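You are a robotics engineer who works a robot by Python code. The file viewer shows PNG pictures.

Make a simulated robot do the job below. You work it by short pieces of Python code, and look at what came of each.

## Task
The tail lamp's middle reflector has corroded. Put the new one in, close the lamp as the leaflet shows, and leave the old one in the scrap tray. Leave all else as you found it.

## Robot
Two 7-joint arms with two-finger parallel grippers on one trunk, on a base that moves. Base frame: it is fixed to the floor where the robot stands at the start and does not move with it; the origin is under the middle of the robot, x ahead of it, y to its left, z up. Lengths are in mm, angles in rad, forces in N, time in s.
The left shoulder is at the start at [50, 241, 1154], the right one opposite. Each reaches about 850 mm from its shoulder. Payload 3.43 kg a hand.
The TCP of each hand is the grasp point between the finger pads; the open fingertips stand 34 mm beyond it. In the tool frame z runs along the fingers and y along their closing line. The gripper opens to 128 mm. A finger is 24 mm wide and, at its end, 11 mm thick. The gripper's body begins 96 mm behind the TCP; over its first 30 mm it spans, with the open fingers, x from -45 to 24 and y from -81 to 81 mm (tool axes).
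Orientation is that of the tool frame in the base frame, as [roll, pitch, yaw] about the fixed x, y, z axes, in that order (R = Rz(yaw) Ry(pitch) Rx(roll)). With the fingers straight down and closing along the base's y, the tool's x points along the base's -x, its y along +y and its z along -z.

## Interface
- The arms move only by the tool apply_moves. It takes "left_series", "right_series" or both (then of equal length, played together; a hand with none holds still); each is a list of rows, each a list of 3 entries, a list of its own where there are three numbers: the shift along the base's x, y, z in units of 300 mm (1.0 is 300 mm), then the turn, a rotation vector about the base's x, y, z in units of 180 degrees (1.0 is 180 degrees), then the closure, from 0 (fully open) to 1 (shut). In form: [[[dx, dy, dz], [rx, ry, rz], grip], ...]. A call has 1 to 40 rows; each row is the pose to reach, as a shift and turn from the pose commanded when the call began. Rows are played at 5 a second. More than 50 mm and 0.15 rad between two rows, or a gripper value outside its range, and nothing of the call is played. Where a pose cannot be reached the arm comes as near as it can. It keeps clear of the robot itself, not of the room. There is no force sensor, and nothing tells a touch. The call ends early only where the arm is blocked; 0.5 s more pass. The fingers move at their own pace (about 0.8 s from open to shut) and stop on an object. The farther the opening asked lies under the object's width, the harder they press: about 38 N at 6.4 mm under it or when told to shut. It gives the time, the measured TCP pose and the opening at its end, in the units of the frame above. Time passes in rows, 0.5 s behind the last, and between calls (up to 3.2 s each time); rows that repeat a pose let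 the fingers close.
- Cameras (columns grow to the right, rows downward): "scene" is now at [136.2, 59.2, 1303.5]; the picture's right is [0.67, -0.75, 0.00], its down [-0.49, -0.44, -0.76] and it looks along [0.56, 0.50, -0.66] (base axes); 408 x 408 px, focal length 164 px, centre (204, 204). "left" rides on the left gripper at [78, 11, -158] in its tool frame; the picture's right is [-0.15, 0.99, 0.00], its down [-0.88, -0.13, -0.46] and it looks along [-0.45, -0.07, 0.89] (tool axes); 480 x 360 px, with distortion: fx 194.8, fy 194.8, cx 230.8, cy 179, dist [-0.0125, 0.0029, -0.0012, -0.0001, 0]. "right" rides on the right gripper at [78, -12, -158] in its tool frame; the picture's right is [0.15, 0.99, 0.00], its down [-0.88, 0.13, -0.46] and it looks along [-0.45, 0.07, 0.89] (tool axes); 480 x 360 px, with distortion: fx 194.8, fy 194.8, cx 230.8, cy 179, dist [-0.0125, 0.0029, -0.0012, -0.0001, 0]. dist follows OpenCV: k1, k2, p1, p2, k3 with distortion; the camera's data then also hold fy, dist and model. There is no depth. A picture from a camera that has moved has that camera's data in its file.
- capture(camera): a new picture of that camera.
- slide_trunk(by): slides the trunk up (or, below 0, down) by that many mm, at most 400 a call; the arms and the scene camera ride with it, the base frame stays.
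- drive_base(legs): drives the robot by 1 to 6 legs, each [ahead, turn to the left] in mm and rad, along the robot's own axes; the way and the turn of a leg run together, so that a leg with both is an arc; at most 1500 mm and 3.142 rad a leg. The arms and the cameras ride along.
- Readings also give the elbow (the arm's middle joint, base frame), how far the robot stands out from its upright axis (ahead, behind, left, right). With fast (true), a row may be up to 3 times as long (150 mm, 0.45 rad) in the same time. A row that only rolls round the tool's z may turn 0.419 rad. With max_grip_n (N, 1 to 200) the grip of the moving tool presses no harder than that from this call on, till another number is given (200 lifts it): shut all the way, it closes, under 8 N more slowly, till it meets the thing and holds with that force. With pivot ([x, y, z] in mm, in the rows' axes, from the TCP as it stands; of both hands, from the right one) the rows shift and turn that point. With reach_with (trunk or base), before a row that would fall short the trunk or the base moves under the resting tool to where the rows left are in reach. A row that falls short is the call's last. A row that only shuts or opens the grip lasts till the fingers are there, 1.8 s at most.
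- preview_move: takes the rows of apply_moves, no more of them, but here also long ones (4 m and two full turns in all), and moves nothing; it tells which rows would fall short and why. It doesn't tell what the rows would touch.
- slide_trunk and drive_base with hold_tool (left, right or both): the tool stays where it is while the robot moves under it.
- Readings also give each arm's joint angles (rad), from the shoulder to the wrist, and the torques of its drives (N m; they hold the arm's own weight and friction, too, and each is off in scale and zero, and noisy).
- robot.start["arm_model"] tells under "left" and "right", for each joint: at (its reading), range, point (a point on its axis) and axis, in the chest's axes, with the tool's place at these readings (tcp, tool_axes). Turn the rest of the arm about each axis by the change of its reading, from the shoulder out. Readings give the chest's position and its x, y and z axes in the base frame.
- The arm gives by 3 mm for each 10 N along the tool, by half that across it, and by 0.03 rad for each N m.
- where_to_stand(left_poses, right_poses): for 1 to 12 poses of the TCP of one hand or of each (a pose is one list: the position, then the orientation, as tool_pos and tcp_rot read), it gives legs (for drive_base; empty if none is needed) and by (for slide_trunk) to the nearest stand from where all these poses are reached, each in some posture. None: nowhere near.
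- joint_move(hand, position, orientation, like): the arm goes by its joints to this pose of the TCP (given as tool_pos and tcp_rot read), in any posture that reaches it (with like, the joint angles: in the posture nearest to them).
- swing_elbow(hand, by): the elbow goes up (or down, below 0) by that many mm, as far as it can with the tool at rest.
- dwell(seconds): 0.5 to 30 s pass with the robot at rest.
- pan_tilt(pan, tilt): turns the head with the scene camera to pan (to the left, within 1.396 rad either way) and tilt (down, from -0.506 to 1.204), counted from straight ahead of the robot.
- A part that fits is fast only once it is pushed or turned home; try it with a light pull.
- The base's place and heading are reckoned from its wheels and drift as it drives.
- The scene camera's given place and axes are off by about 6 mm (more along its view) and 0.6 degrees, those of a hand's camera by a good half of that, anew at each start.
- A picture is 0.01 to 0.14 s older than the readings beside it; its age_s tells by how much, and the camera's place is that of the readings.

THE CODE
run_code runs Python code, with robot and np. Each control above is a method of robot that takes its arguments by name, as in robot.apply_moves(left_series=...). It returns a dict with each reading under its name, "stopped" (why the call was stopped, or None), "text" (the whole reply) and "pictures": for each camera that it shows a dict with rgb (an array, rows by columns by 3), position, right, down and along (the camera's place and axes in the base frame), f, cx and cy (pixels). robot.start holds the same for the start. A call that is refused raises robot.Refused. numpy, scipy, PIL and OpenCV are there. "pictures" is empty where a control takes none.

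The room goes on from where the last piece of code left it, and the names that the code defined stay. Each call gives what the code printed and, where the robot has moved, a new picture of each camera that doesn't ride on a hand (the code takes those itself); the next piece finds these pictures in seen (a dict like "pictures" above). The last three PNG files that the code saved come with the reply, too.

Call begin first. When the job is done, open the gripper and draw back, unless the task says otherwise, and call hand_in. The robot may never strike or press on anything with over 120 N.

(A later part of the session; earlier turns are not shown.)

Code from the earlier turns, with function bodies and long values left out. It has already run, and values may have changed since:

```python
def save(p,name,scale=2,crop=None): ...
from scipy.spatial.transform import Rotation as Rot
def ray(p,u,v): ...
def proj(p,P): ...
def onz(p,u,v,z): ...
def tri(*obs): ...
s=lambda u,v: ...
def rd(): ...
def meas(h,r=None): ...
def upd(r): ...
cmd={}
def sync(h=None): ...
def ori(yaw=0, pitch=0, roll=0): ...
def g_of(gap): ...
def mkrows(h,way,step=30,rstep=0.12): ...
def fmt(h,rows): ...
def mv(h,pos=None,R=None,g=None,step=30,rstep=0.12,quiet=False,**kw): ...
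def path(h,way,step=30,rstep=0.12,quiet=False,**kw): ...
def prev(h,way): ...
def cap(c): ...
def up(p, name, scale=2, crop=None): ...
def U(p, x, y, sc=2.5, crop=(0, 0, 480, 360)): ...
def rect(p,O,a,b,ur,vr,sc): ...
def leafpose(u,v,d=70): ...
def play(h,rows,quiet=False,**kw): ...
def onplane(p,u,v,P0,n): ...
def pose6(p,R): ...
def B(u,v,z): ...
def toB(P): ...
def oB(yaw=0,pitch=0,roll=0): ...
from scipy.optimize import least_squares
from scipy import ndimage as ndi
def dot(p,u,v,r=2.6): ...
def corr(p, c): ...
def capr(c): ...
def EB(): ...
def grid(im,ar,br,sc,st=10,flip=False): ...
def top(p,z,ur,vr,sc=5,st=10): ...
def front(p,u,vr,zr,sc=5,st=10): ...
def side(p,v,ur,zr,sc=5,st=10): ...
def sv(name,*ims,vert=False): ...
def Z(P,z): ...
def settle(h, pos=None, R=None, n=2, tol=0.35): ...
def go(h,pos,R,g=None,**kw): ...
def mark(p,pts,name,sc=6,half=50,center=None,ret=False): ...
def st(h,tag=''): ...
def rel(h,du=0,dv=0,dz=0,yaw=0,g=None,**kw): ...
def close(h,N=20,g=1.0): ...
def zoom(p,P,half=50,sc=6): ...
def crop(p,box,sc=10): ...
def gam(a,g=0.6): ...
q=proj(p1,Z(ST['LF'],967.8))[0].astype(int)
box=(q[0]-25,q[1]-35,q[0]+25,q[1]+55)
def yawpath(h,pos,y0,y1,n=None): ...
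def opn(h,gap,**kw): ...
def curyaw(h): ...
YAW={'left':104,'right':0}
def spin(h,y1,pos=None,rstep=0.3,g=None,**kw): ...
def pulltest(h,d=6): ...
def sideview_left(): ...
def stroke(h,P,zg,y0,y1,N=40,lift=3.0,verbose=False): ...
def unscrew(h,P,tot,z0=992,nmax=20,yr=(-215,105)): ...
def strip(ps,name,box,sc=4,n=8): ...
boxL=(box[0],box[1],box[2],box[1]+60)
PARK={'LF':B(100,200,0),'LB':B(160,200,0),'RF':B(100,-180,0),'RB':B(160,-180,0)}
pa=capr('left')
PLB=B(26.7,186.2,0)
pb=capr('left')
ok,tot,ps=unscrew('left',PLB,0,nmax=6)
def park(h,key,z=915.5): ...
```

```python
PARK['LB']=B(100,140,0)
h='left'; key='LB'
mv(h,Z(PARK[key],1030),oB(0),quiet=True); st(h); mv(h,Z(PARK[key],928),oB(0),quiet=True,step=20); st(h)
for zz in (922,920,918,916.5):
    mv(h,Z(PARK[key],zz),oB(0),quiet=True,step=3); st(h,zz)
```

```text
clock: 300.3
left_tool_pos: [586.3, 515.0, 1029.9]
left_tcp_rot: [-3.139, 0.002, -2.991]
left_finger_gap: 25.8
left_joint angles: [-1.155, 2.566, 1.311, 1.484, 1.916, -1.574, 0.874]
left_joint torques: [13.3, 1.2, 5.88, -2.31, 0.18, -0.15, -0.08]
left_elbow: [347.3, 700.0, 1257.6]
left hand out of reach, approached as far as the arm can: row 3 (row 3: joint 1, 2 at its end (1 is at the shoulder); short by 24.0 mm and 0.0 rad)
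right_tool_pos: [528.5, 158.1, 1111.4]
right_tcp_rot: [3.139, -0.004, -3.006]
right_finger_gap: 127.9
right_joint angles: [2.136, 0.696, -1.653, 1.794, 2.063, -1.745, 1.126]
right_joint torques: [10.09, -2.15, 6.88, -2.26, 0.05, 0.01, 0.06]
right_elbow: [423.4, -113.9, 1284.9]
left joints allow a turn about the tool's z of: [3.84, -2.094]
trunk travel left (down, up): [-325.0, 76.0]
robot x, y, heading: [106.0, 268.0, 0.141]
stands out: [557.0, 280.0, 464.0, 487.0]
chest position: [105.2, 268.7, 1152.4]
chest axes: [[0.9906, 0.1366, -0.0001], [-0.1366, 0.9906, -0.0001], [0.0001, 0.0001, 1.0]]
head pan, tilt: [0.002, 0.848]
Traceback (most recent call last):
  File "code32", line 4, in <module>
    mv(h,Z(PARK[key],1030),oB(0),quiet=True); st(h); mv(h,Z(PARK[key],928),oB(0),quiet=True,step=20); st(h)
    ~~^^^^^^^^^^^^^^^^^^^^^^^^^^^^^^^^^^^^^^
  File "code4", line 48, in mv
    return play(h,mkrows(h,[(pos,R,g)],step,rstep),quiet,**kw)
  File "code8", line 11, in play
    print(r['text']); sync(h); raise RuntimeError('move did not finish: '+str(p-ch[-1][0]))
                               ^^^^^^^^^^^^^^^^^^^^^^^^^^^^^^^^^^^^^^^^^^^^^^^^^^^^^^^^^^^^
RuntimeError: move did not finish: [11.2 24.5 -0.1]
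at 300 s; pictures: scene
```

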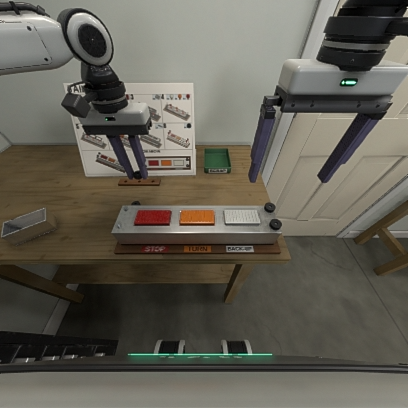

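```python
PARK['LB']=B(100,260,0)
prev(h,[(Z(PARK[key],1030),oB(0)),(Z(PARK[key],917),oB(0))])
mv(h,Z(PARK[key],1030),oB(0),quiet=True); st(h); mv(h,Z(PARK[key],928),oB(0),quiet=True,step=20); st(h)
for zz in (922,920,918,916.5):
    mv(h,Z(PARK[key],zz),oB(0),quiet=True,step=3); st(h,zz)
AM=robot.start['arm_model']
def fk(h,q):
    m=AM[h]; Rm=np.eye(3); t=np.zeros(3); pts=[]
    for i in range(7):
        a=np.array(m['axis'][i]); a=a/np.linalg.norm(a); c=np.array(m['point'][i])
        pts.append(Rm@c+t)
        Ri=Rot.from_rotvec(a*(q[i]-m['at'][i])).as_matrix()
        t=t+Rm@(c-Ri@c); Rm=Rm@Ri
    P=Rm@np.array(m['tcp'])+t; T=Rm@np.array(m['tool_axes']).T
    C=np.array(rd()['chest axes']).T; c0=np.array(rd()['chest position'])
    return c0+C@P,Rot.from_matrix(C@T),[c0+C@x for x in pts]
def ik(h,P,R,q0,w=0.02):
    rg=np.array(AM[h]['range']); q0=np.clip(q0,rg[:,0]+1e-3,rg[:,1]-1e-3)
    def f(q):
        p,r,_=fk(h,q); return np.r_[(p-P)/100,(r*R.inv()).as_rotvec()*2,w*(q-q0)]
    s_=least_squares(f,q0,bounds=(rg[:,0],rg[:,1])); p,r,pts=fk(h,s_.x)
    return s_.x,np.linalg.norm(p-P),pts[3]
print(fk('left',rd()['left_joint angles'])[0],rd()['left_tool_pos'])
with np.printoptions(precision=2):
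  for P,y in ((B(0,0,1000),-90),(B(0,0,1000),90),(B(0,186,1000),0),(B(135,500,950),-90),(B(135,500,950),90),(B(130,-50,920),-90),(B(218,220,940),0),(B(10,480,940),-60),(B(0,300,1150),0)):
    q,e,el=ik('left',P,oB(y),np.array([1.7,0.8,-1.4,1.8,1.9,-1.7,0.5])); print(toB(P),y,q,'%.1f'%e,toB(el))
```

```text
every row is in reach
 left at [  98.09  259.82 1030.  ] lag [-1.91 -0.18  0.  ] [-0.29 -0.22 -0.4 ] gap 25.8 tq [11.79, 3.28, 5.27, -2.76, 0.06, -0.15, -0.05]
 left at [ 98.5  259.15 929.9 ] lag [-1.5  -0.85  1.9 ] [-0.24 -0.21 -0.35] gap 25.8 tq [13.08, 2.19, 5.57, -2.17, 0.14, -0.12, -0.09]
922 left at [ 99.74 259.37 923.1 ] lag [-0.26 -0.63  1.1 ] [-0.25 -0.09 -0.34] gap 25.8 tq [12.78, 2.45, 5.25, -1.81, 0.02, -0.01, 0.02]
920 left at [ 98.3  259.18 920.7 ] lag [-1.7  -0.82  0.7 ] [-0.31 -0.1  -0.34] gap 25.8 tq [12.25, 2.97, 5.17, -2.39, 0.02, 0.02, 0.0]
918 left at [ 99.28 258.33 919.3 ] lag [-0.72 -1.67  1.3 ] [-0.25 -0.09 -0.34] gap 25.8 tq [12.46, 2.83, 5.23, -2.24, 0.06, 0.0, -0.02]
916.5 left at [ 98.46 258.25 918.  ] lag [-1.54 -1.75  1.5 ] [-0.24 -0.21 -0.35] gap 25.8 tq [11.78, 3.13, 5.14, -2.33, 0.06, 0.08, 0.0]
[556.5 608.  917.5] [556.3, 607.3, 918.0]
[   0.    0. 1000.] -90 [ 1.71  0.28 -1.47  1.75  1.73 -1.69 -0.08] 0.0 [ -44.35  294.94 1197.82]
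[   0.    0. 1000.] 90 [ 1.94  0.28 -1.72  1.74  1.91 -1.47  3.  ] 0.0 [ -60.01  293.55 1260.05]
[  -0.  186. 1000.] 0 [ 1.74  0.87 -1.49  2.02  1.76 -1.71  1.18] 0.0 [-131.26  452.6  1190.62]
[135. 500. 950.] -90 [ 1.64  1.02 -1.58  1.02  1.57 -1.64 -1.56] 0.1 [-164.63  482.78 1166.45]
[135. 500. 950.] 90 [ 1.64  1.02 -1.58  1.02  1.58 -1.63  1.58] 0.0 [-164.47  482.66 1166.7 ]
[130. -50. 920.] -90 [ 1.6  -0.02 -1.61  1.02  1.62 -1.55 -0.52] 0.1 [ -35.79  200.92 1161.36]
[218. 220. 940.] 0 [ 1.63  0.45 -1.61  0.93  1.62 -1.59  0.49] 0.0 [ -56.12  343.48 1169.08]
[ 10. 480. 940.] -60 [ 1.59  1.45 -1.52  1.69  1.58 -1.64 -0.8 ] 0.0 [-284.92  534.92 1155.79]
[   0.  300. 1150.] 0 [ 2.16  1.03 -1.56  1.75  1.99 -2.01  0.82] 0.0 [-195.86  484.44 1251.81]
at 306 s; pictures: scene
```

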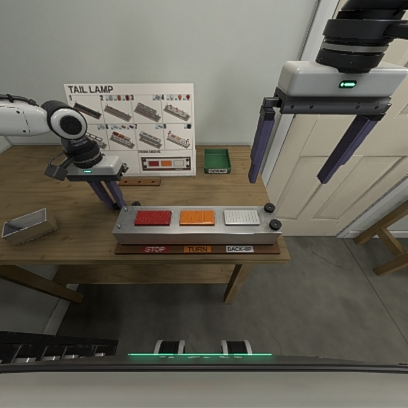

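```python
mv(h,Z(PARK[key],915.5),oB(0),quiet=True); st(h); opn('left',40); pa=capr('left')
mv(h,Z(PARK[key],1040),oB(0),quiet=True,step=20); mv(h,B(-30,380,1110),oB(0),quiet=True)
q,e,el=ik('left',B(-30,380,1110),oB(0),np.array([1.9,1.1,-1.5,1.8,1.8,-1.8,0.5])); print(q,e)
q0=np.array(rd()['left_joint angles'])
for t in np.linspace(0,1,7):
    p,r_,pts=fk('left',q0+(q-q0)*t); print(toB(p),toB(pts[3]))
P=B(-30,380,1110)
r=upd(robot.joint_move(hand='left',position=list(map(float,P)),orientation=list(map(float,oB(0).as_euler('xyz'))),like=list(map(float,q))))
print(r['text']); cmd['left']=(P,oB(0)); YAW['left']=0; st('left')
```

```text
left at [ 99.43 259.32 918.3 ] lag [-0.57 -0.68  2.8 ] [-0.25 -0.09 -0.34] gap 25.8 tq [11.66, 2.9, 4.93, -2.25, 0.03, 0.1, -0.04]
[ 2.2  1.3 -1.7  1.9  1.9 -2.   0.6] 0.02338243631800767
[ -31.3  378.6 1110.4] [-282.4  517.8 1251.7]
[ -56.1  422.  1107.4] [-324.5  529.6 1232.2]
[ -69.   436.1 1090.4] [-341.2  537.1 1198.6]
[ -65.   425.3 1074.2] [-331.1  539.6 1168.8]
[ -50.7  402.1 1070.8] [-303.1  537.4 1158.3]
[ -36.5  382.4 1083.3] [-273.3  531.2 1174.3]
[ -30.  380. 1110.] [-259.3  522.2 1213.3]
clock: 315.8
left_tool_pos: [411.6, 709.5, 1110.7]
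left_tcp_rot: [-3.14, 0.001, -2.993]
left_finger_gap: 39.4
left_joint angles: [2.173, 1.304, -1.634, 1.855, 1.89, -2.014, 0.63]
left_joint torques: [7.08, -4.65, 5.36, -1.21, 0.03, -0.01, -0.02]
left_elbow: [165.9, 818.0, 1209.4]
right_tool_pos: [528.4, 158.0, 1111.5]
right_tcp_rot: [3.139, -0.004, -3.006]
right_finger_gap: 127.9
right_joint angles: [2.136, 0.698, -1.656, 1.798, 2.061, -1.74, 1.126]
right_joint torques: [10.14, -1.7, 6.56, -1.72, 0.09, 0.05, 0.0]
right_elbow: [423.3, -116.2, 1285.2]
trunk travel left (down, up): [-325.0, 76.0]
robot x, y, heading: [106.0, 268.0, 0.141]
stands out: [451.0, 280.0, 596.0, 487.0]
chest position: [104.8, 269.1, 1154.2]
chest axes: [[0.9906, 0.1366, 0.0], [-0.1366, 0.9906, 0.0], [0.0, 0.0, 1.0]]
head pan, tilt: [0.002, 0.848]
 left at [ -29.75  380.49 1110.7 ] lag [0.25 0.49 0.7 ] [-0.08 -0.07  0.11] gap 39.4 tq [7.08, -4.65, 5.36, -1.21, 0.03, -0.01, -0.02]
at 316 s; pictures: scene
```

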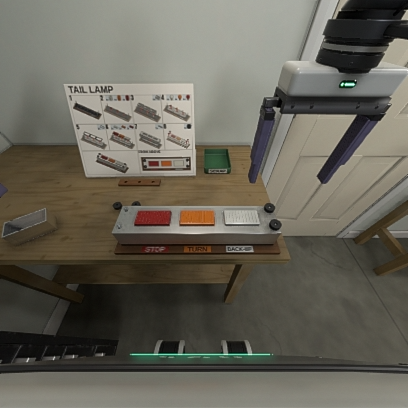

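```python
PRF=B(-26.5,-186.2,0); PRB=B(26.5,-186.2,0)
def atcmd(p,h):
    # the same picture, but placed by the commanded pose instead of the noisy reading
    q=dict(p); P,R=cmd[h]; D=R*p['tR'].inv()
    q['position']=P+D.apply(p['position']-p['tp'])
    for k in ('right','down','along'): q[k]=D.apply(p[k])
    q['tp'],q['tR']=P,R; return q
def capc(h): return atcmd(capr(h),h)
def finddot(p,P,win=4):
    u,v=proj(p,P)[0]; g=ndi.gaussian_filter(p['rgb'].astype(float).mean(2),1.0)
    x0,y0=int(round(u)),int(round(v)); w=g[y0-win:y0+win+1,x0-win:x0+win+1]; j,i=np.unravel_index(w.argmax(),w.shape)
    return dot(p,x0-win+i,y0-win+j)
mv('right',Z(PRF,1040),oB(0),g_of(40),quiet=True)
for key,P in (('RF',PRF),('RB',PRB)):
    ps=[]
    for y in ((-90,0,90,180) if key=='RF' else (180,90,0,-90)):
        mv('right',Z(P,1025),None,quiet=True); spin('right',y); mv('right',Z(P,1010),None,quiet=True,step=8); st('right',y); p=capc('right'); ps.append(p)
        print('   stud',toB(onz(p,*finddot(p,Z(P,965)),965)), rd()['right_joint angles'][6])
    q=proj(ps[0],Z(P,965))[0].astype(int); bx=(q[0]-25,q[1]-25,q[0]+25,q[1]+35)
    strip(ps,key+'.png',bx,6)
```

```text
-90 right at [ -26.56 -186.56 1012.1 ] lag [-0.06 -0.36  2.1 ] [-0.    0.03 -0.08] gap 39.6 tq [9.24, -1.64, 6.74, -2.16, 0.04, -0.03, -0.05]
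   stud [ -25.3 -184.8  965. ] 2.77
0 right at [ -27.99 -186.65 1012.6 ] lag [-1.49 -0.45  2.6 ] [ 0.11 -0.1  -0.23] gap 39.6 tq [9.51, -2.23, 6.86, -1.33, 0.04, 0.03, 0.04]
   stud [ -26.  -185.3  965. ] 1.244
90 right at [ -26.79 -187.44 1010.8 ] lag [-0.29 -1.24  0.8 ] [ 0.26 -0.17 -0.22] gap 39.6 tq [9.4, -0.58, 6.76, -1.44, 0.01, 0.1, 0.04]
   stud [ -26.4 -184.6  965. ] -0.297
180 right at [ -25.78 -186.78 1010.6 ] lag [ 0.72 -0.58  0.6 ] [-0.01  0.29 -0.38] gap 39.6 tq [9.33, -0.41, 7.36, -0.68, 0.04, 0.03, -0.07]
   stud [ -26.4 -186.7  965. ] -1.852
180 right at [  28.31 -187.38 1012.4 ] lag [ 1.81 -1.18  2.4 ] [ 0.12  0.19 -0.21] gap 39.6 tq [10.96, -0.58, 7.44, -0.42, -0.05, 0.06, 0.0]
   stud [  25.6 -187.1  965. ] -1.993
90 right at [  27.82 -188.63 1012.5 ] lag [ 1.32 -2.43  2.5 ] [ 0.08 -0.14 -0.05] gap 39.6 tq [10.92, -0.36, 8.05, -0.76, 0.06, 0.03, 0.0]
   stud [  24.3 -184.4  965. ] -0.435
0 right at [  25.79 -186.   1012.5 ] lag [-0.71  0.2   2.5 ] [ 0.07 -0.22  0.06] gap 39.6 tq [10.66, -0.9, 7.42, -1.21, 0.06, 0.01, 0.04]
   stud [  25.  -185.9  965. ] 1.119
-90 right at [  26.26 -188.29 1010.6 ] lag [-0.24 -2.09  0.6 ] [ 0.01 -0.09  0.03] gap 39.6 tq [10.49, -1.07, 7.04, -1.52, -0.01, 0.04, -0.02]
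   stud [  26.6 -184.7  965. ] 2.656
at 340 s; pictures: scene, RF.png, RB.png
```

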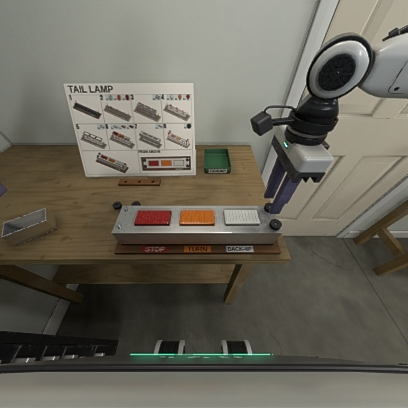

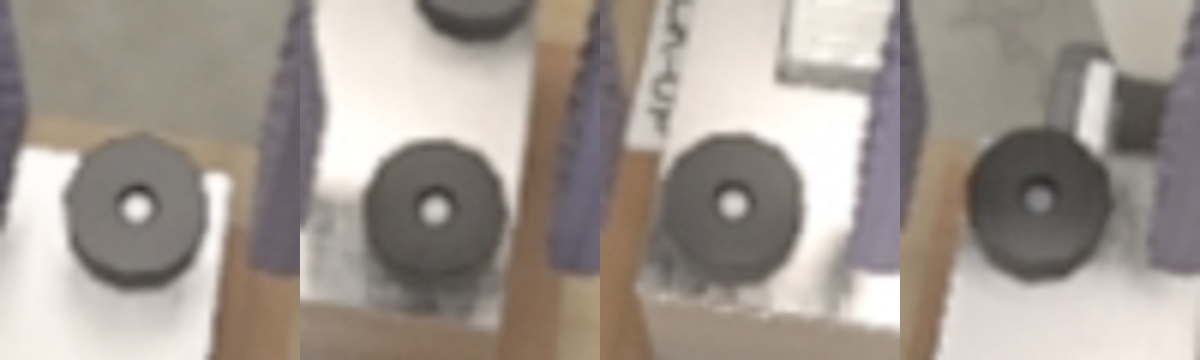

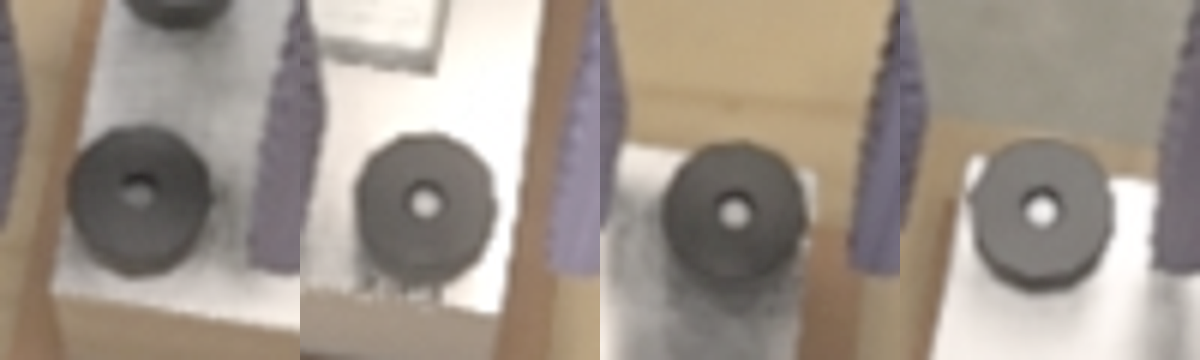

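```python
PRF=B(-26.2,-185.4,0); PRB=B(25.8,-185.5,0)
PARK['RB']=B(100,-130,0); PARK['RF']=B(100,-190,0)
ok,tot,ps=unscrew('right',PRB,0,z0=991.5,nmax=6,yr=(-100,220)); print(ok)
q=proj(ps[0],Z(PRB,967))[0].astype(int); boxR=(q[0]-25,q[1]-25,q[0]+25,q[1]+35)
strip(ps,'a.png',boxR,5)
if ok: park('right','RB',915)
```

```text
320 rise 0.1 lag [ 0.6  0.2 -4.8] gap 25.1
640 rise 0.1 lag [-0.5 -1.8 -4.5] gap 24.0
960 rise 0.0 lag [-1.2 -0.9 -6.9] gap 24.0
1280 rise 0.0 lag [-1.3 -1.1 -5.4] gap 24.0
1600 rise 4.5 lag [ 0.8 -1.   2.2] gap 24.3
True
919 right at [ 100.82 -131.07  920.4 ] lag [ 0.82 -1.07  1.4 ] [-0.07 -0.13  0.11] gap 24.3 tq [12.63, 0.13, 6.73, -1.11, -0.05, 0.04, 0.03]
917 right at [ 100.64 -131.55  918.  ] lag [ 0.64 -1.55  1.  ] [-0.07 -0.13  0.11] gap 24.3 tq [13.26, -0.65, 7.13, -1.43, 0.05, 0.03, 0.09]
915 right at [ 100.66 -131.45  917.8 ] lag [ 0.66 -1.45  2.8 ] [ 0.05 -0.11  0.11] gap 24.3 tq [11.71, -0.17, 6.86, -1.92, -0.01, 0.01, -0.03]
914 right at [ 100.66 -131.45  917.8 ] lag [ 0.66 -1.45  3.8 ] [ 0.05 -0.11  0.11] gap 24.3 tq [10.99, -1.22, 5.88, -1.32, -0.11, 0.16, 0.02]
at 417 s; pictures: scene, a.png
```

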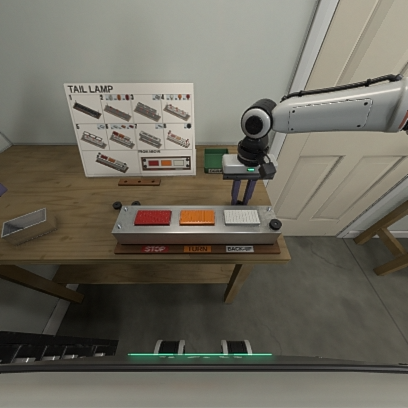

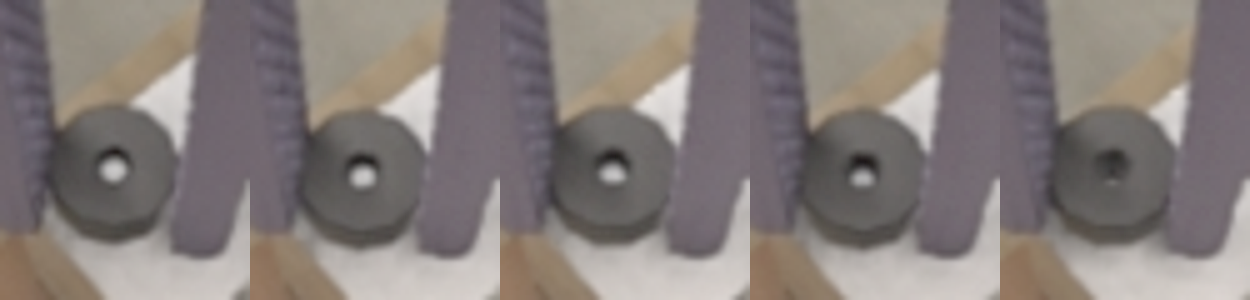

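```python
h='right'
mv(h,Z(PARK['RB'],915.3),oB(0),quiet=True); opn(h,40); pa=capr(h)
mv(h,Z(PARK['RB'],1030),oB(0),quiet=True,step=20); mv(h,Z(PRF,1020),oB(0),quiet=True)
ok,tot,ps=unscrew(h,PRF,0,z0=991.5,nmax=4,yr=(-100,220)); print(ok)
if not ok:
    pa_,pb_=stroke(h,PRF,991.5+tot/360,-100,-60,lift=5.5); tot+=40; st(h,tot)
    for k in range(7):
        spin(h,YAW[h]+40,rstep=0.2); tot+=40; st(h,tot)
    z_=meas(h)[0][2]; rel(h,dz=3,step=1.5); st(h,'pull'); ps.append(capr(h))
strip([pa]+ps,'a.png',boxR,5)
```

```text
320 rise 0.1 lag [-0.5 -0.1 -4.1] gap 25.4
640 rise 0.1 lag [-1.2 -0.6 -5.8] gap 24.2
960 rise 0.1 lag [-1.3 -0.  -4.6] gap 24.2
1280 rise 0.1 lag [-0.8 -0.5 -5. ] gap 24.0
False
1320 right at [ -26.64 -186.45  998.  ] lag [-0.44 -1.05 -2.56] [-0.23  0.01  0.11] gap 24.2 tq [12.92, -1.71, 9.91, -4.98, -0.73, -0.27, 0.04]
1360 right at [ -26.03 -185.73  997.5 ] lag [ 0.17 -0.33 -3.06] [-0.2   0.04 -0.06] gap 24.1 tq [12.3, -1.48, 10.38, -4.55, -0.44, 0.33, -0.02]
1400 right at [ -26.03 -185.73  997.6 ] lag [ 0.17 -0.33 -2.96] [-0.21  0.08 -0.12] gap 24.1 tq [13.65, -1.09, 10.61, -4.2, -0.71, -0.37, -0.09]
1440 right at [ -26.03 -185.73  997.7 ] lag [ 0.17 -0.33 -2.86] [-0.16  0.22 -0.01] gap 24.1 tq [13.09, -0.08, 10.38, -4.4, -1.19, 0.17, -0.04]
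1480 right at [ -25.75 -186.58 1002.2 ] lag [ 0.45 -1.18  1.64] [ 0.19  0.16 -0.08] gap 24.1 tq [9.87, -1.19, 7.18, -2.2, -0.3, 0.27, 0.03]
1520 right at [ -25.55 -186.61 1002.1 ] lag [ 0.65 -1.21  1.54] [ 0.06  0.5  -0.03] gap 24.1 tq [9.95, -1.33, 7.78, -2.42, -0.68, 0.15, -0.04]
1560 right at [ -25.84 -186.46 1002.3 ] lag [ 0.36 -1.06  1.74] [-0.1   0.04  0.02] gap 24.1 tq [9.97, -0.81, 7.59, -1.87, -0.85, 0.29, 0.05]
1600 right at [ -25.64 -186.49 1002.3 ] lag [ 0.56 -1.09  1.74] [-0.12  0.3  -0.04] gap 24.1 tq [10.32, -0.49, 7.6, -2.32, -0.98, 0.3, -0.08]
pull right at [ -26.29 -186.8  1003.8 ] lag [-0.09 -1.4   0.24] [-0.12  0.3   0.07] gap 24.1 tq [10.95, -0.53, 8.18, -2.5, -0.62, 0.08, -0.03]
at 495 s; pictures: scene, a.png
```

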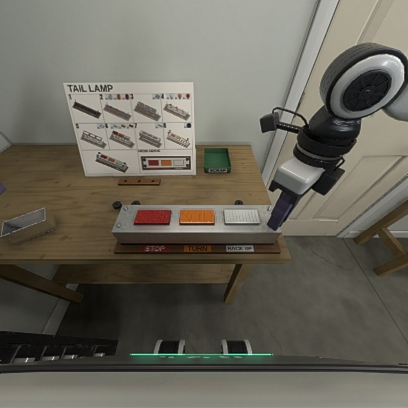

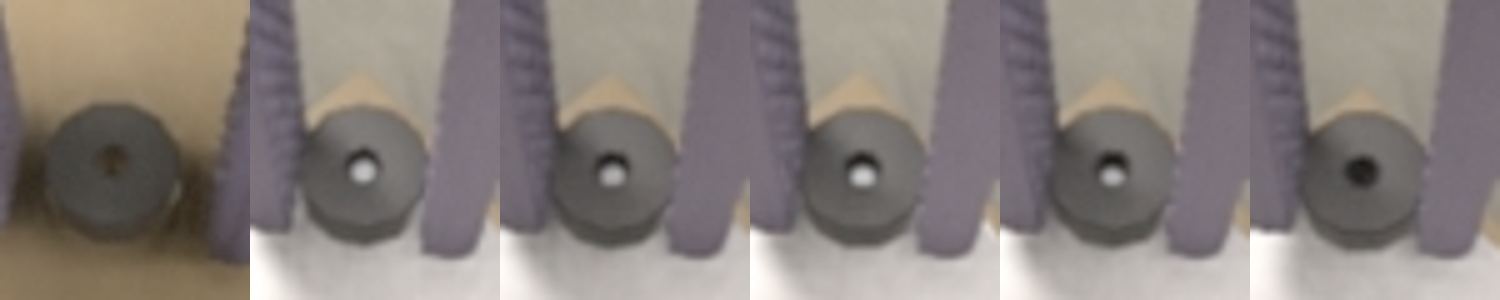

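```python
park('right','RF',915.5)
mv(h,Z(PARK['RF'],915.3),oB(0),quiet=True); opn(h,40); pa=capr(h)
mv(h,Z(PARK['RF'],1040),oB(0),quiet=True,step=20); mv(h,B(60,-200,1080),oB(0),0,quiet=True); pr=capr(h); up(pr,'a.png',2)
mv('left',B(70,470,1040),oB(0),0,quiet=True); n1=capr('left')
mv('left',B(20,470,1010),oB(0),0,quiet=True); n2=capr('left')
spin('left',-60); n3=capr('left'); spin('left',-150); n4=capr('left'); spin('left',-90)
sv('b.png',top(n1,880,(-100,290),(180,800),2,20))
sv('c.png',*[zoom(p,B(10,470,905),65,3) for p in (n1,n2,n3,n4)])
```

```text
919.5 right at [  99.98 -192.2   921.5 ] lag [-0.02 -2.2   2.  ] [ 0.1  -0.04 -0.06] gap 24.1 tq [12.67, -1.0, 7.31, -2.07, 0.01, 0.11, 0.05]
917.5 right at [ 100.36 -190.95  919.8 ] lag [ 0.36 -0.95  2.3 ] [ 0.1  -0.04 -0.06] gap 24.1 tq [12.56, -1.27, 7.0, -1.62, 0.01, 0.0, 0.06]
915.5 right at [ 100.13 -191.82  918.3 ] lag [ 0.13 -1.82  2.8 ] [-0.03 -0.06 -0.06] gap 24.1 tq [10.66, -1.68, 6.2, -1.63, -0.08, 0.24, 0.06]
914.5 right at [ 100.13 -191.82  918.3 ] lag [ 0.13 -1.82  3.8 ] [-0.03 -0.06 -0.06] gap 24.1 tq [9.63, -1.82, 5.63, -1.55, 0.0, 0.39, 0.06]
at 516 s; pictures: scene, a.png, b.png, c.png
```

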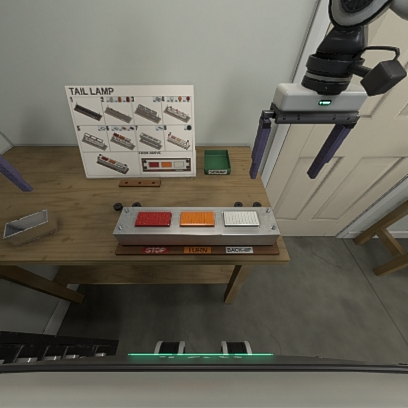

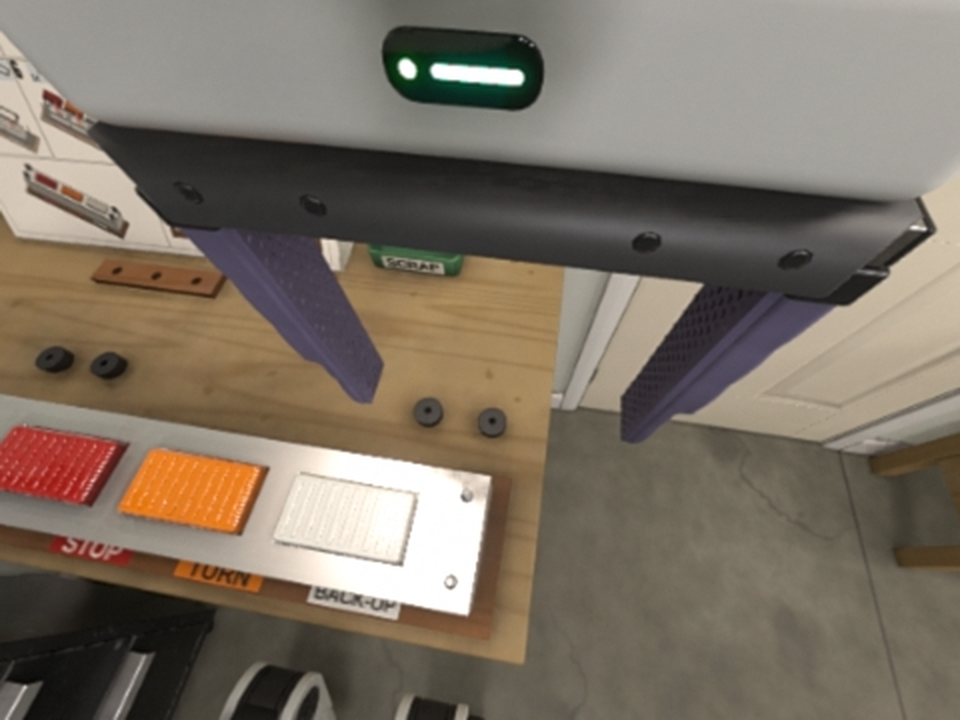

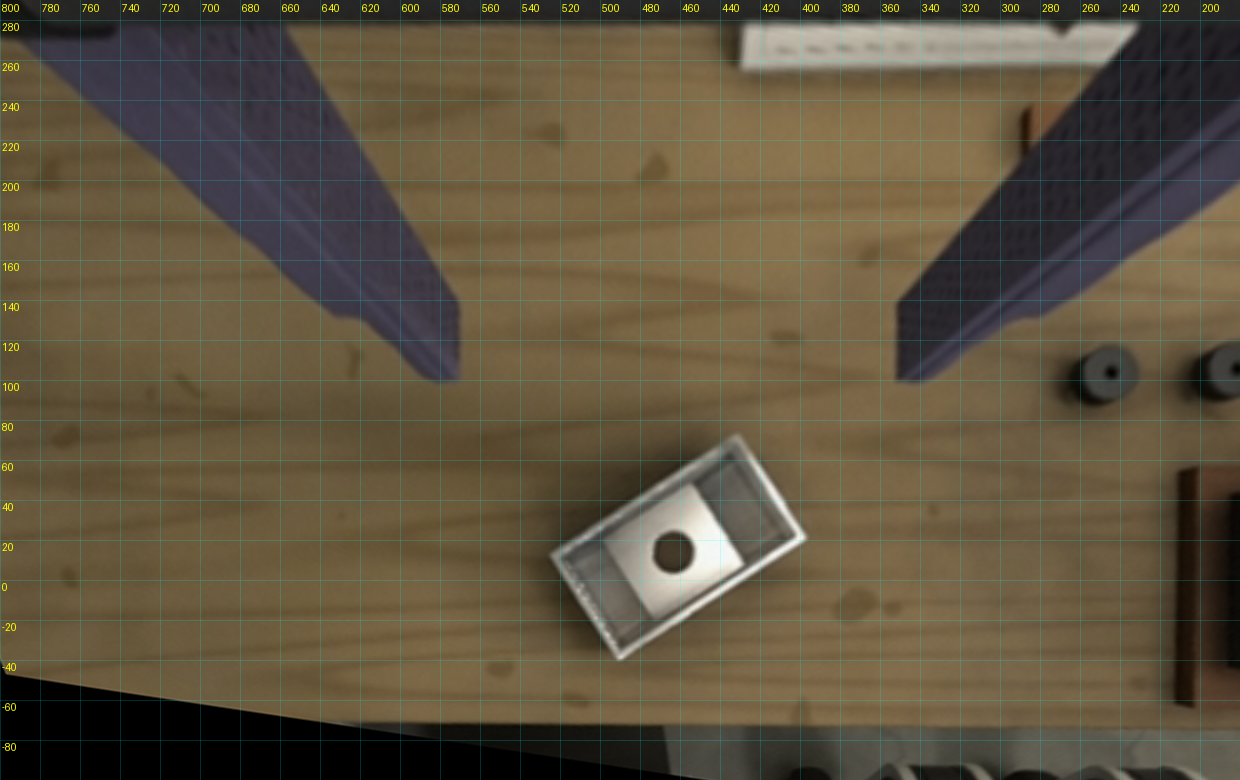

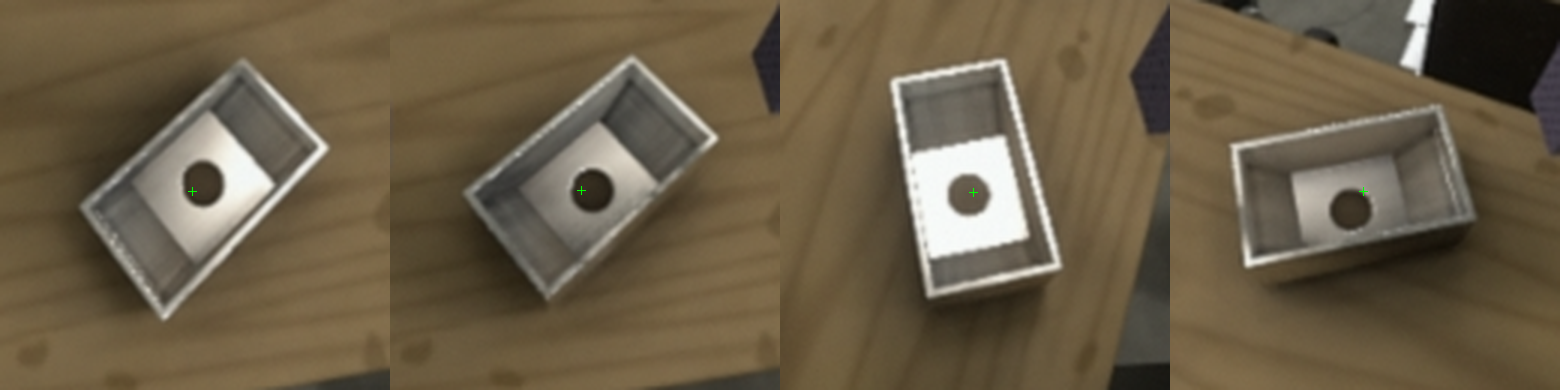

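```python
mv('right',B(0,-270,1080),oB(0),quiet=True); spin('right',90); 
prev('right',[(B(0,-275,1015),oB(90,45))])
mv('right',B(0,-275,1015),oB(90,45),quiet=True)
mv('left',B(20,470,1060),None,quiet=True); mv('left',B(0,0,1060),oB(-90),g_of(108),quiet=True); mv('left',B(0,0,1010),oB(-90),quiet=True,step=15); st('left')
c0=capc('left'); r0=capr('right')
sv('a.png',top(c0,954.5,(-70,70),(-80,130),6)); up(r0,'b.png',2.5); print(rd()['left_joint angles'])
```

```text
every row is in reach
 left at [   0.37    0.61 1009.  ] lag [ 0.37  0.61 -1.  ] [-0.11 -0.05 -0.19] gap 108.0 tq [12.16, 1.01, 5.88, -1.71, -0.01, -0.01, -0.01]
[1.855, 0.29, -1.62, 1.745, 1.843, -1.557, -0.12]
at 527 s; pictures: scene, a.png, b.png
```

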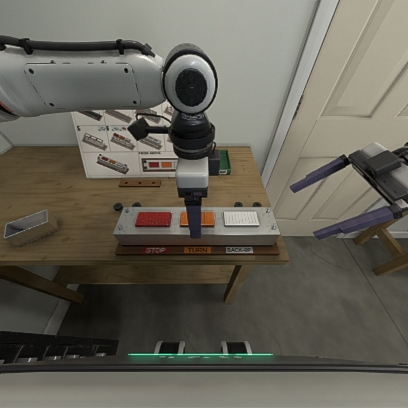

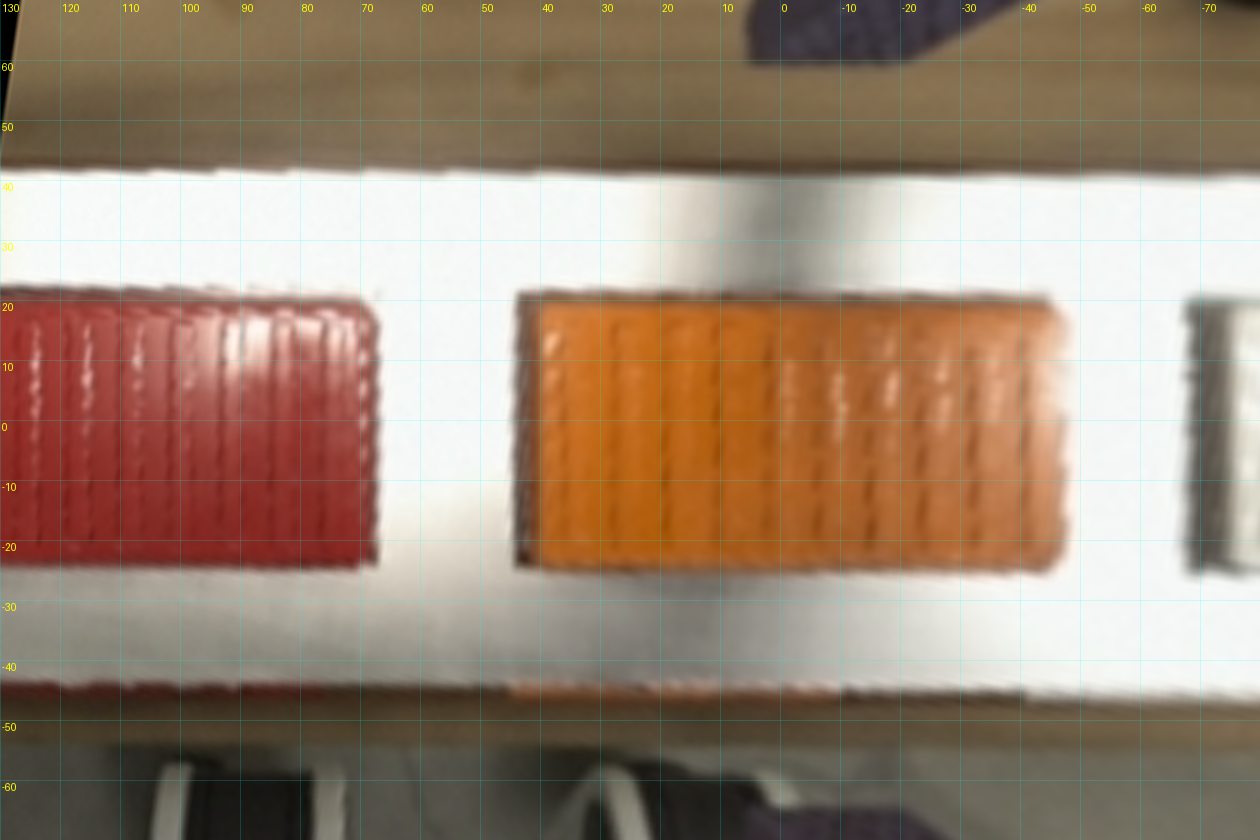

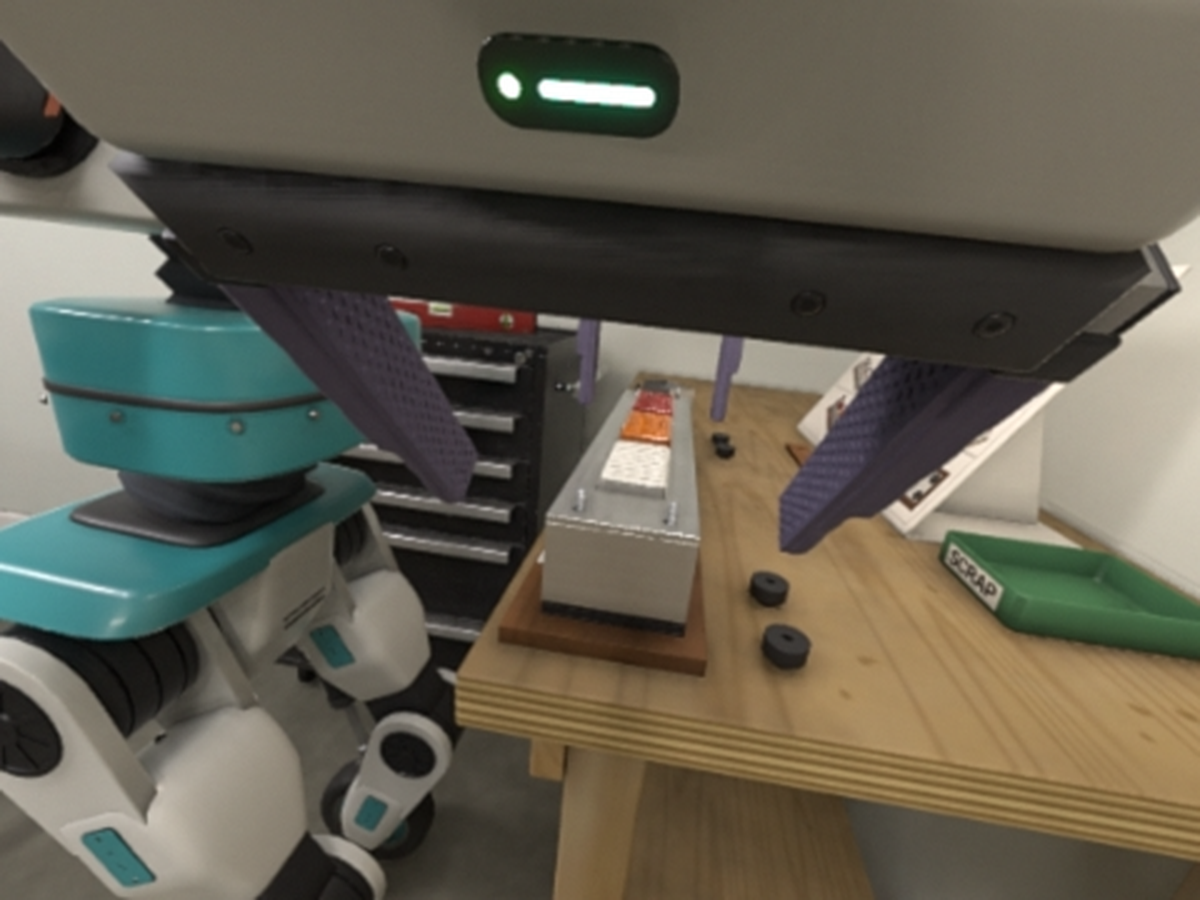

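```python
def edge(p,z,axis,c,rng,w=3.5,n=25):
    # subpixel edge: for axis 'u', the u of an edge near c along v in rng (and the reverse); returns value at mid, slope (deg), rms
    ts=np.linspace(rng[0],rng[1],n); xs=np.arange(c-w,c+w+.01,0.1); out=[]
    im=p['rgb'].astype(np.float32)
    for t in ts:
        acc=0
        for dt in (-1.5,0,1.5):
            P=np.array([B(x,t+dt,z) if axis=='u' else B(t+dt,x,z) for x in xs]); q=proj(p,P)
            acc=acc+np.stack([ndi.map_coordinates(im[...,k],[q[:,1],q[:,0]],order=1) for k in range(3)],1)
        g=np.linalg.norm(ndi.gaussian_filter1d(acc,5,axis=0,order=1,mode='nearest'),axis=1); i=g.argmax()
        ww=np.clip(g-0.6*g[i],0,None)*(abs(xs-xs[i])<1.5); out.append((ww*xs).sum()/ww.sum())
    out=np.array(out); tm=ts.mean()
    s_=least_squares(lambda k:k[0]+k[1]*(ts-tm)-out,[np.median(out),0],loss='soft_l1',f_scale=0.2)
    return np.array([s_.x[0],np.degrees(s_.x[1]),np.median(abs(s_.fun))])
P2=lambda *a:print(*[np.array2string(x,precision=2) if isinstance(x,np.ndarray) else x for x in a])
P2(edge(c0,954.5,'u',41.5,(-70,110)),edge(c0,954.5,'u',-44.5,(-70,110)))
mv('left',B(-1.2,0,954),oB(-90.2),quiet=True,step=8); st('left')
c1=capc('left'); P2(edge(c1,954.5,'u',41.5,(-45,100)),edge(c1,954.5,'u',-44.0,(-45,100)))
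sv('a.png',top(c1,954.5,(-70,70),(-80,130),6))
```

```text
[41.02  0.37  0.1 ] [-44.86   0.77   0.23]
 left at [ -1.47  -0.93 954.5 ] lag [-0.27 -0.93  0.5 ] [ 0.02 -0.15  0.  ] gap 108.0 tq [12.49, 1.02, 5.88, -0.76, 0.06, -0.01, -0.04]
[41.8   0.62  0.08] [-43.43   0.8    0.07]
at 529 s; pictures: scene, a.png
```

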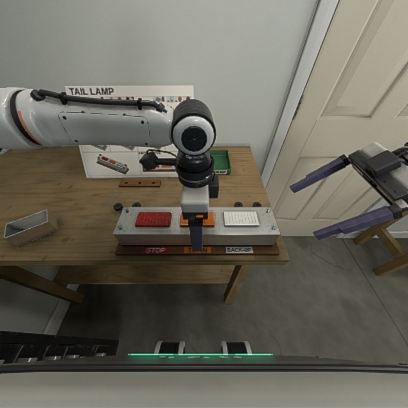

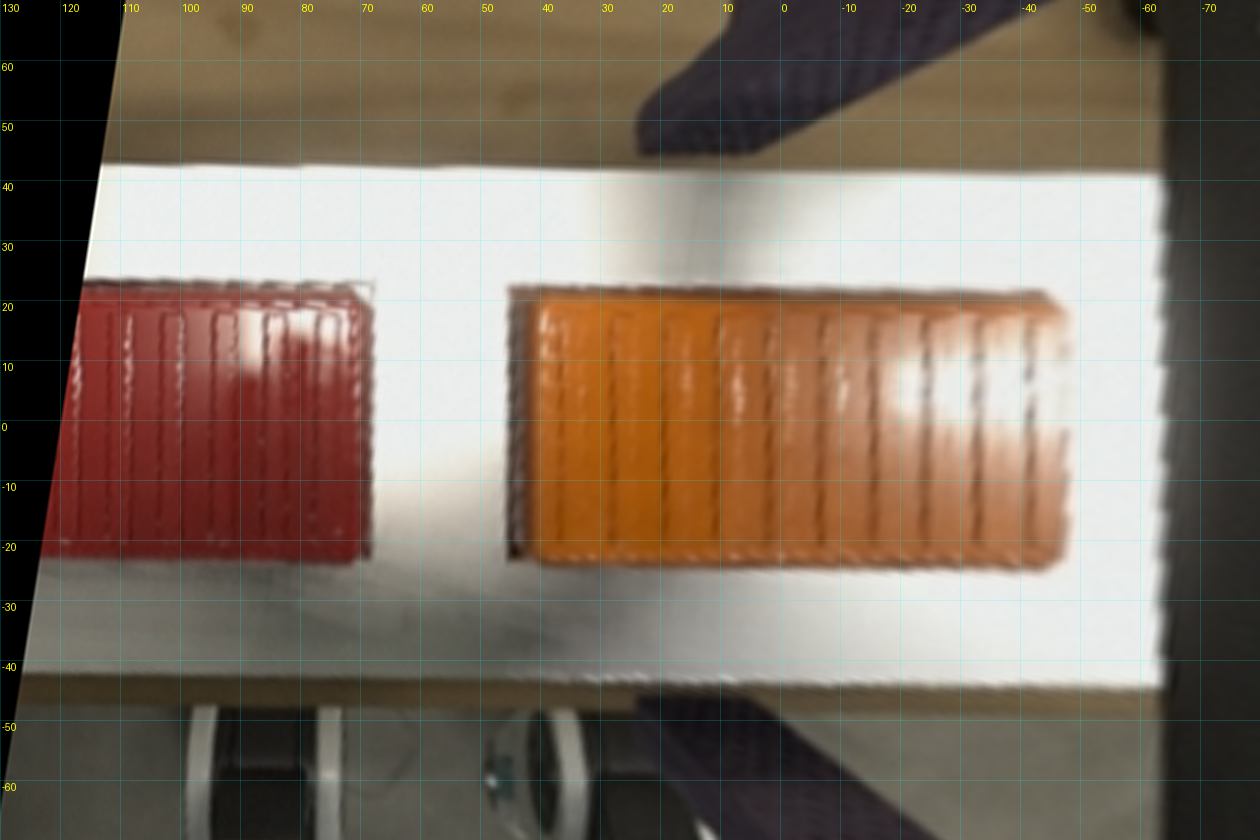

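```python
CP=B(-1.1,0,954); CY=-90.2
mv('left',CP,oB(CY),quiet=True); close('left',40); st('left','gripped'); c2=capc('left'); r1=capr('right')
P2(edge(c2,954.5,'u',41.5,(30,100)),edge(c2,954.5,'u',-44.0,(30,100)))
rs=[r1]; cs=[c2]
for dz in (3,3,3):
    rel('left',dz=dz,step=1); st('left','up'); rs.append(capr('right')); cs.append(capc('left'))
q=proj(r1,B(0,-180,945))[0].astype(int); bx=(q[0]-45,q[1]-50,q[0]+45,q[1]+60)
sv('a.png',*[crop(p,bx,4) for p in rs]); up(cs[-1],'b.png',2)
```

```text
gripped left at [ -0.16  -0.93 954.4 ] lag [ 0.94 -0.93  0.4 ] [-0.11 -0.05  0.12] gap 83.6 tq [12.66, 0.72, 5.86, -0.96, 0.05, -0.04, 0.01]
[39.54  0.7   0.08] [-44.87   1.03   0.05]
up left at [ -1.21  -0.57 955.4 ] lag [-0.11 -0.57 -1.6 ] [-0.11 -0.05  0.12] gap 83.6 tq [13.82, 0.99, 6.73, -1.39, 0.11, -0.12, -0.04]
up left at [  0.03  -0.35 958.8 ] lag [ 1.13 -0.35 -1.2 ] [-0.11 -0.05  0.01] gap 83.6 tq [13.58, 1.3, 6.73, -1.31, 0.13, -0.12, -0.07]
up left at [ -1.79   0.33 961.1 ] lag [-0.69  0.33 -1.9 ] [ 0.02 -0.15  0.12] gap 83.6 tq [13.51, 0.72, 6.64, -0.64, 0.42, -0.24, 0.01]
at 533 s; pictures: scene, a.png, b.png
```

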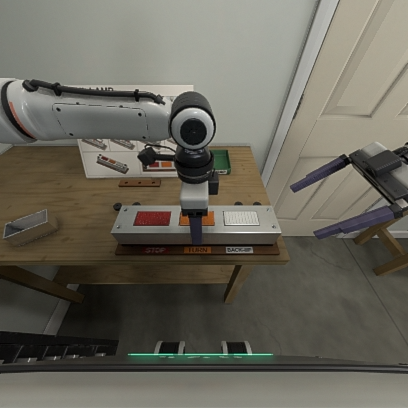

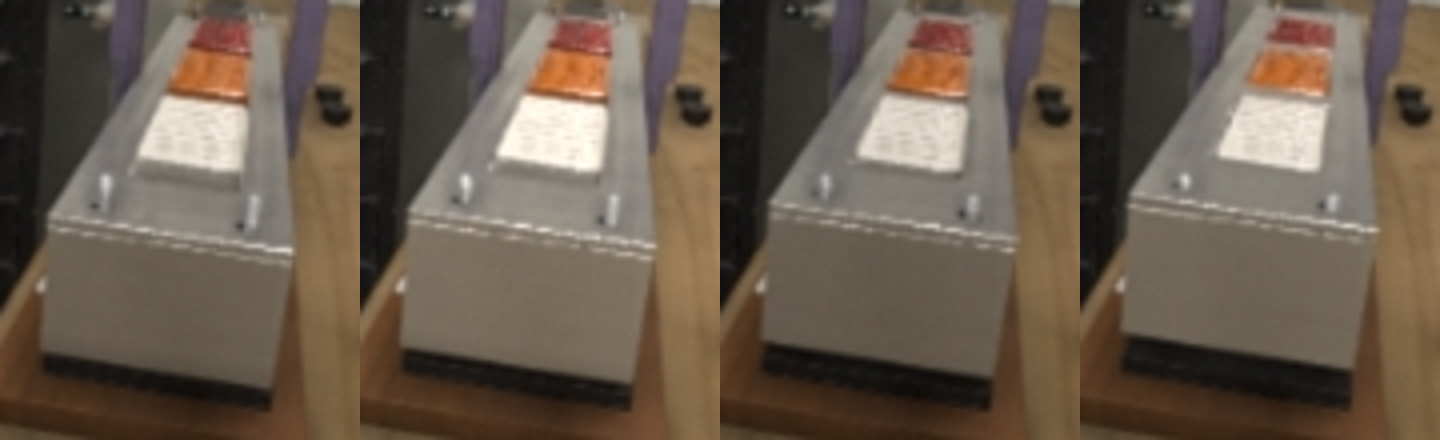

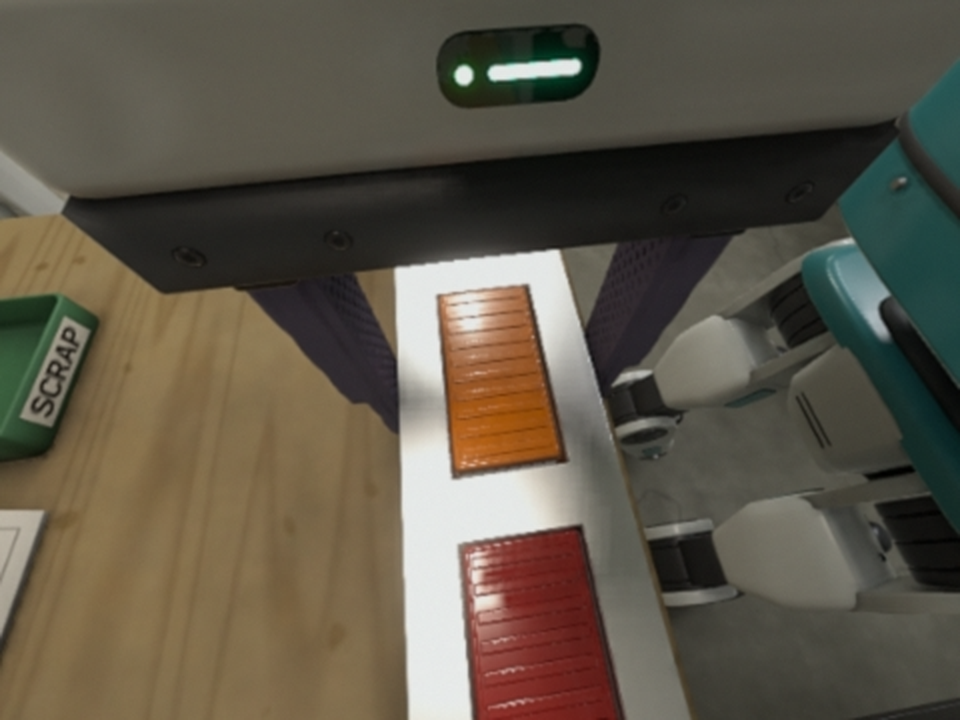

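```python
covref={}
for z in (966,969,972,978,990,1010,1035):
    mv('left',Z(CP,z),oB(CY),quiet=True,step=2 if z<980 else 5); st('left',z); covref[z]=(capc('left'),capr('right'))
    p=covref[z][0]; P2(edge(p,z+0.5,'u',39.5,(30,100)),edge(p,z+0.5,'u',-44.5,(30,100)))
sv('a.png',*[crop(covref[z][1],bx,4) for z in (966,969,972,978)]); up(covref[1035][1],'b.png',2.5)
def fing(p,gap):
    pts=[p['tp']+p['tR'].apply([x,y,z]) for x in (-12,12) for y in (-gap/2,gap/2) for z in (34,0,-30)]
    return mark(p,pts,None,4,100)
sv('c.png',fing(c1,108),fing(c2,83.6))
```

```text
966 left at [ -0.96  -0.91 964.4 ] lag [ 0.14 -0.91 -1.6 ] [ 0.   -0.03  0.12] gap 83.6 tq [13.75, 0.98, 6.99, -0.55, 0.65, -0.31, -0.12]
[40.66  0.78  0.08] [-44.41   0.99   0.26]
969 left at [ -0.01  -0.64 967.8 ] lag [ 1.09 -0.64 -1.2 ] [ 0.   -0.03  0.12] gap 83.6 tq [13.39, 0.79, 6.88, -0.26, 0.71, -0.17, 0.06]
[39.79  0.78  0.09] [-44.4    0.98   0.2 ]
972 left at [ -2.02  -0.55 971.5 ] lag [-0.92 -0.55 -0.5 ] [-0.11 -0.05  0.01] gap 83.6 tq [13.39, 1.38, 6.63, -1.65, 0.12, -0.12, -0.08]
[39.87  0.75  0.09] [-45.37   1.01   0.1 ]
978 left at [ -0.82  -0.63 978.6 ] lag [ 0.28 -0.63  0.6 ] [-0.11 -0.05  0.12] gap 83.6 tq [13.6, 1.39, 6.73, -1.63, 0.16, -0.15, -0.08]
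[38.54  0.8   0.08] [-45.67   1.02   0.11]
990 left at [ -1.27   0.45 990.1 ] lag [-0.17  0.45  0.1 ] [-0.09 -0.16  0.12] gap 83.6 tq [12.86, 0.46, 6.29, -2.01, 0.01, 0.02, -0.06]
[39.72  0.77  0.08] [-45.33   0.93   0.1 ]
1010 left at [  -0.82   -0.63 1010.3 ] lag [ 0.28 -0.63  0.3 ] [-0.11 -0.05  0.12] gap 83.6 tq [13.8, 0.84, 6.72, -2.24, 0.1, -0.15, 0.03]
[41.8   0.84  0.09] [-42.93   1.1    0.09]
1035 left at [  -1.38    1.07 1035.3 ] lag [-0.28  1.07  0.3 ] [-0.09 -0.16  0.01] gap 83.6 tq [13.46, 0.83, 6.44, -2.31, 0.08, -0.09, -0.04]
[41.08  0.65  0.09] [-43.73   0.82   0.08]
at 540 s; pictures: scene, a.png, b.png, c.png
```

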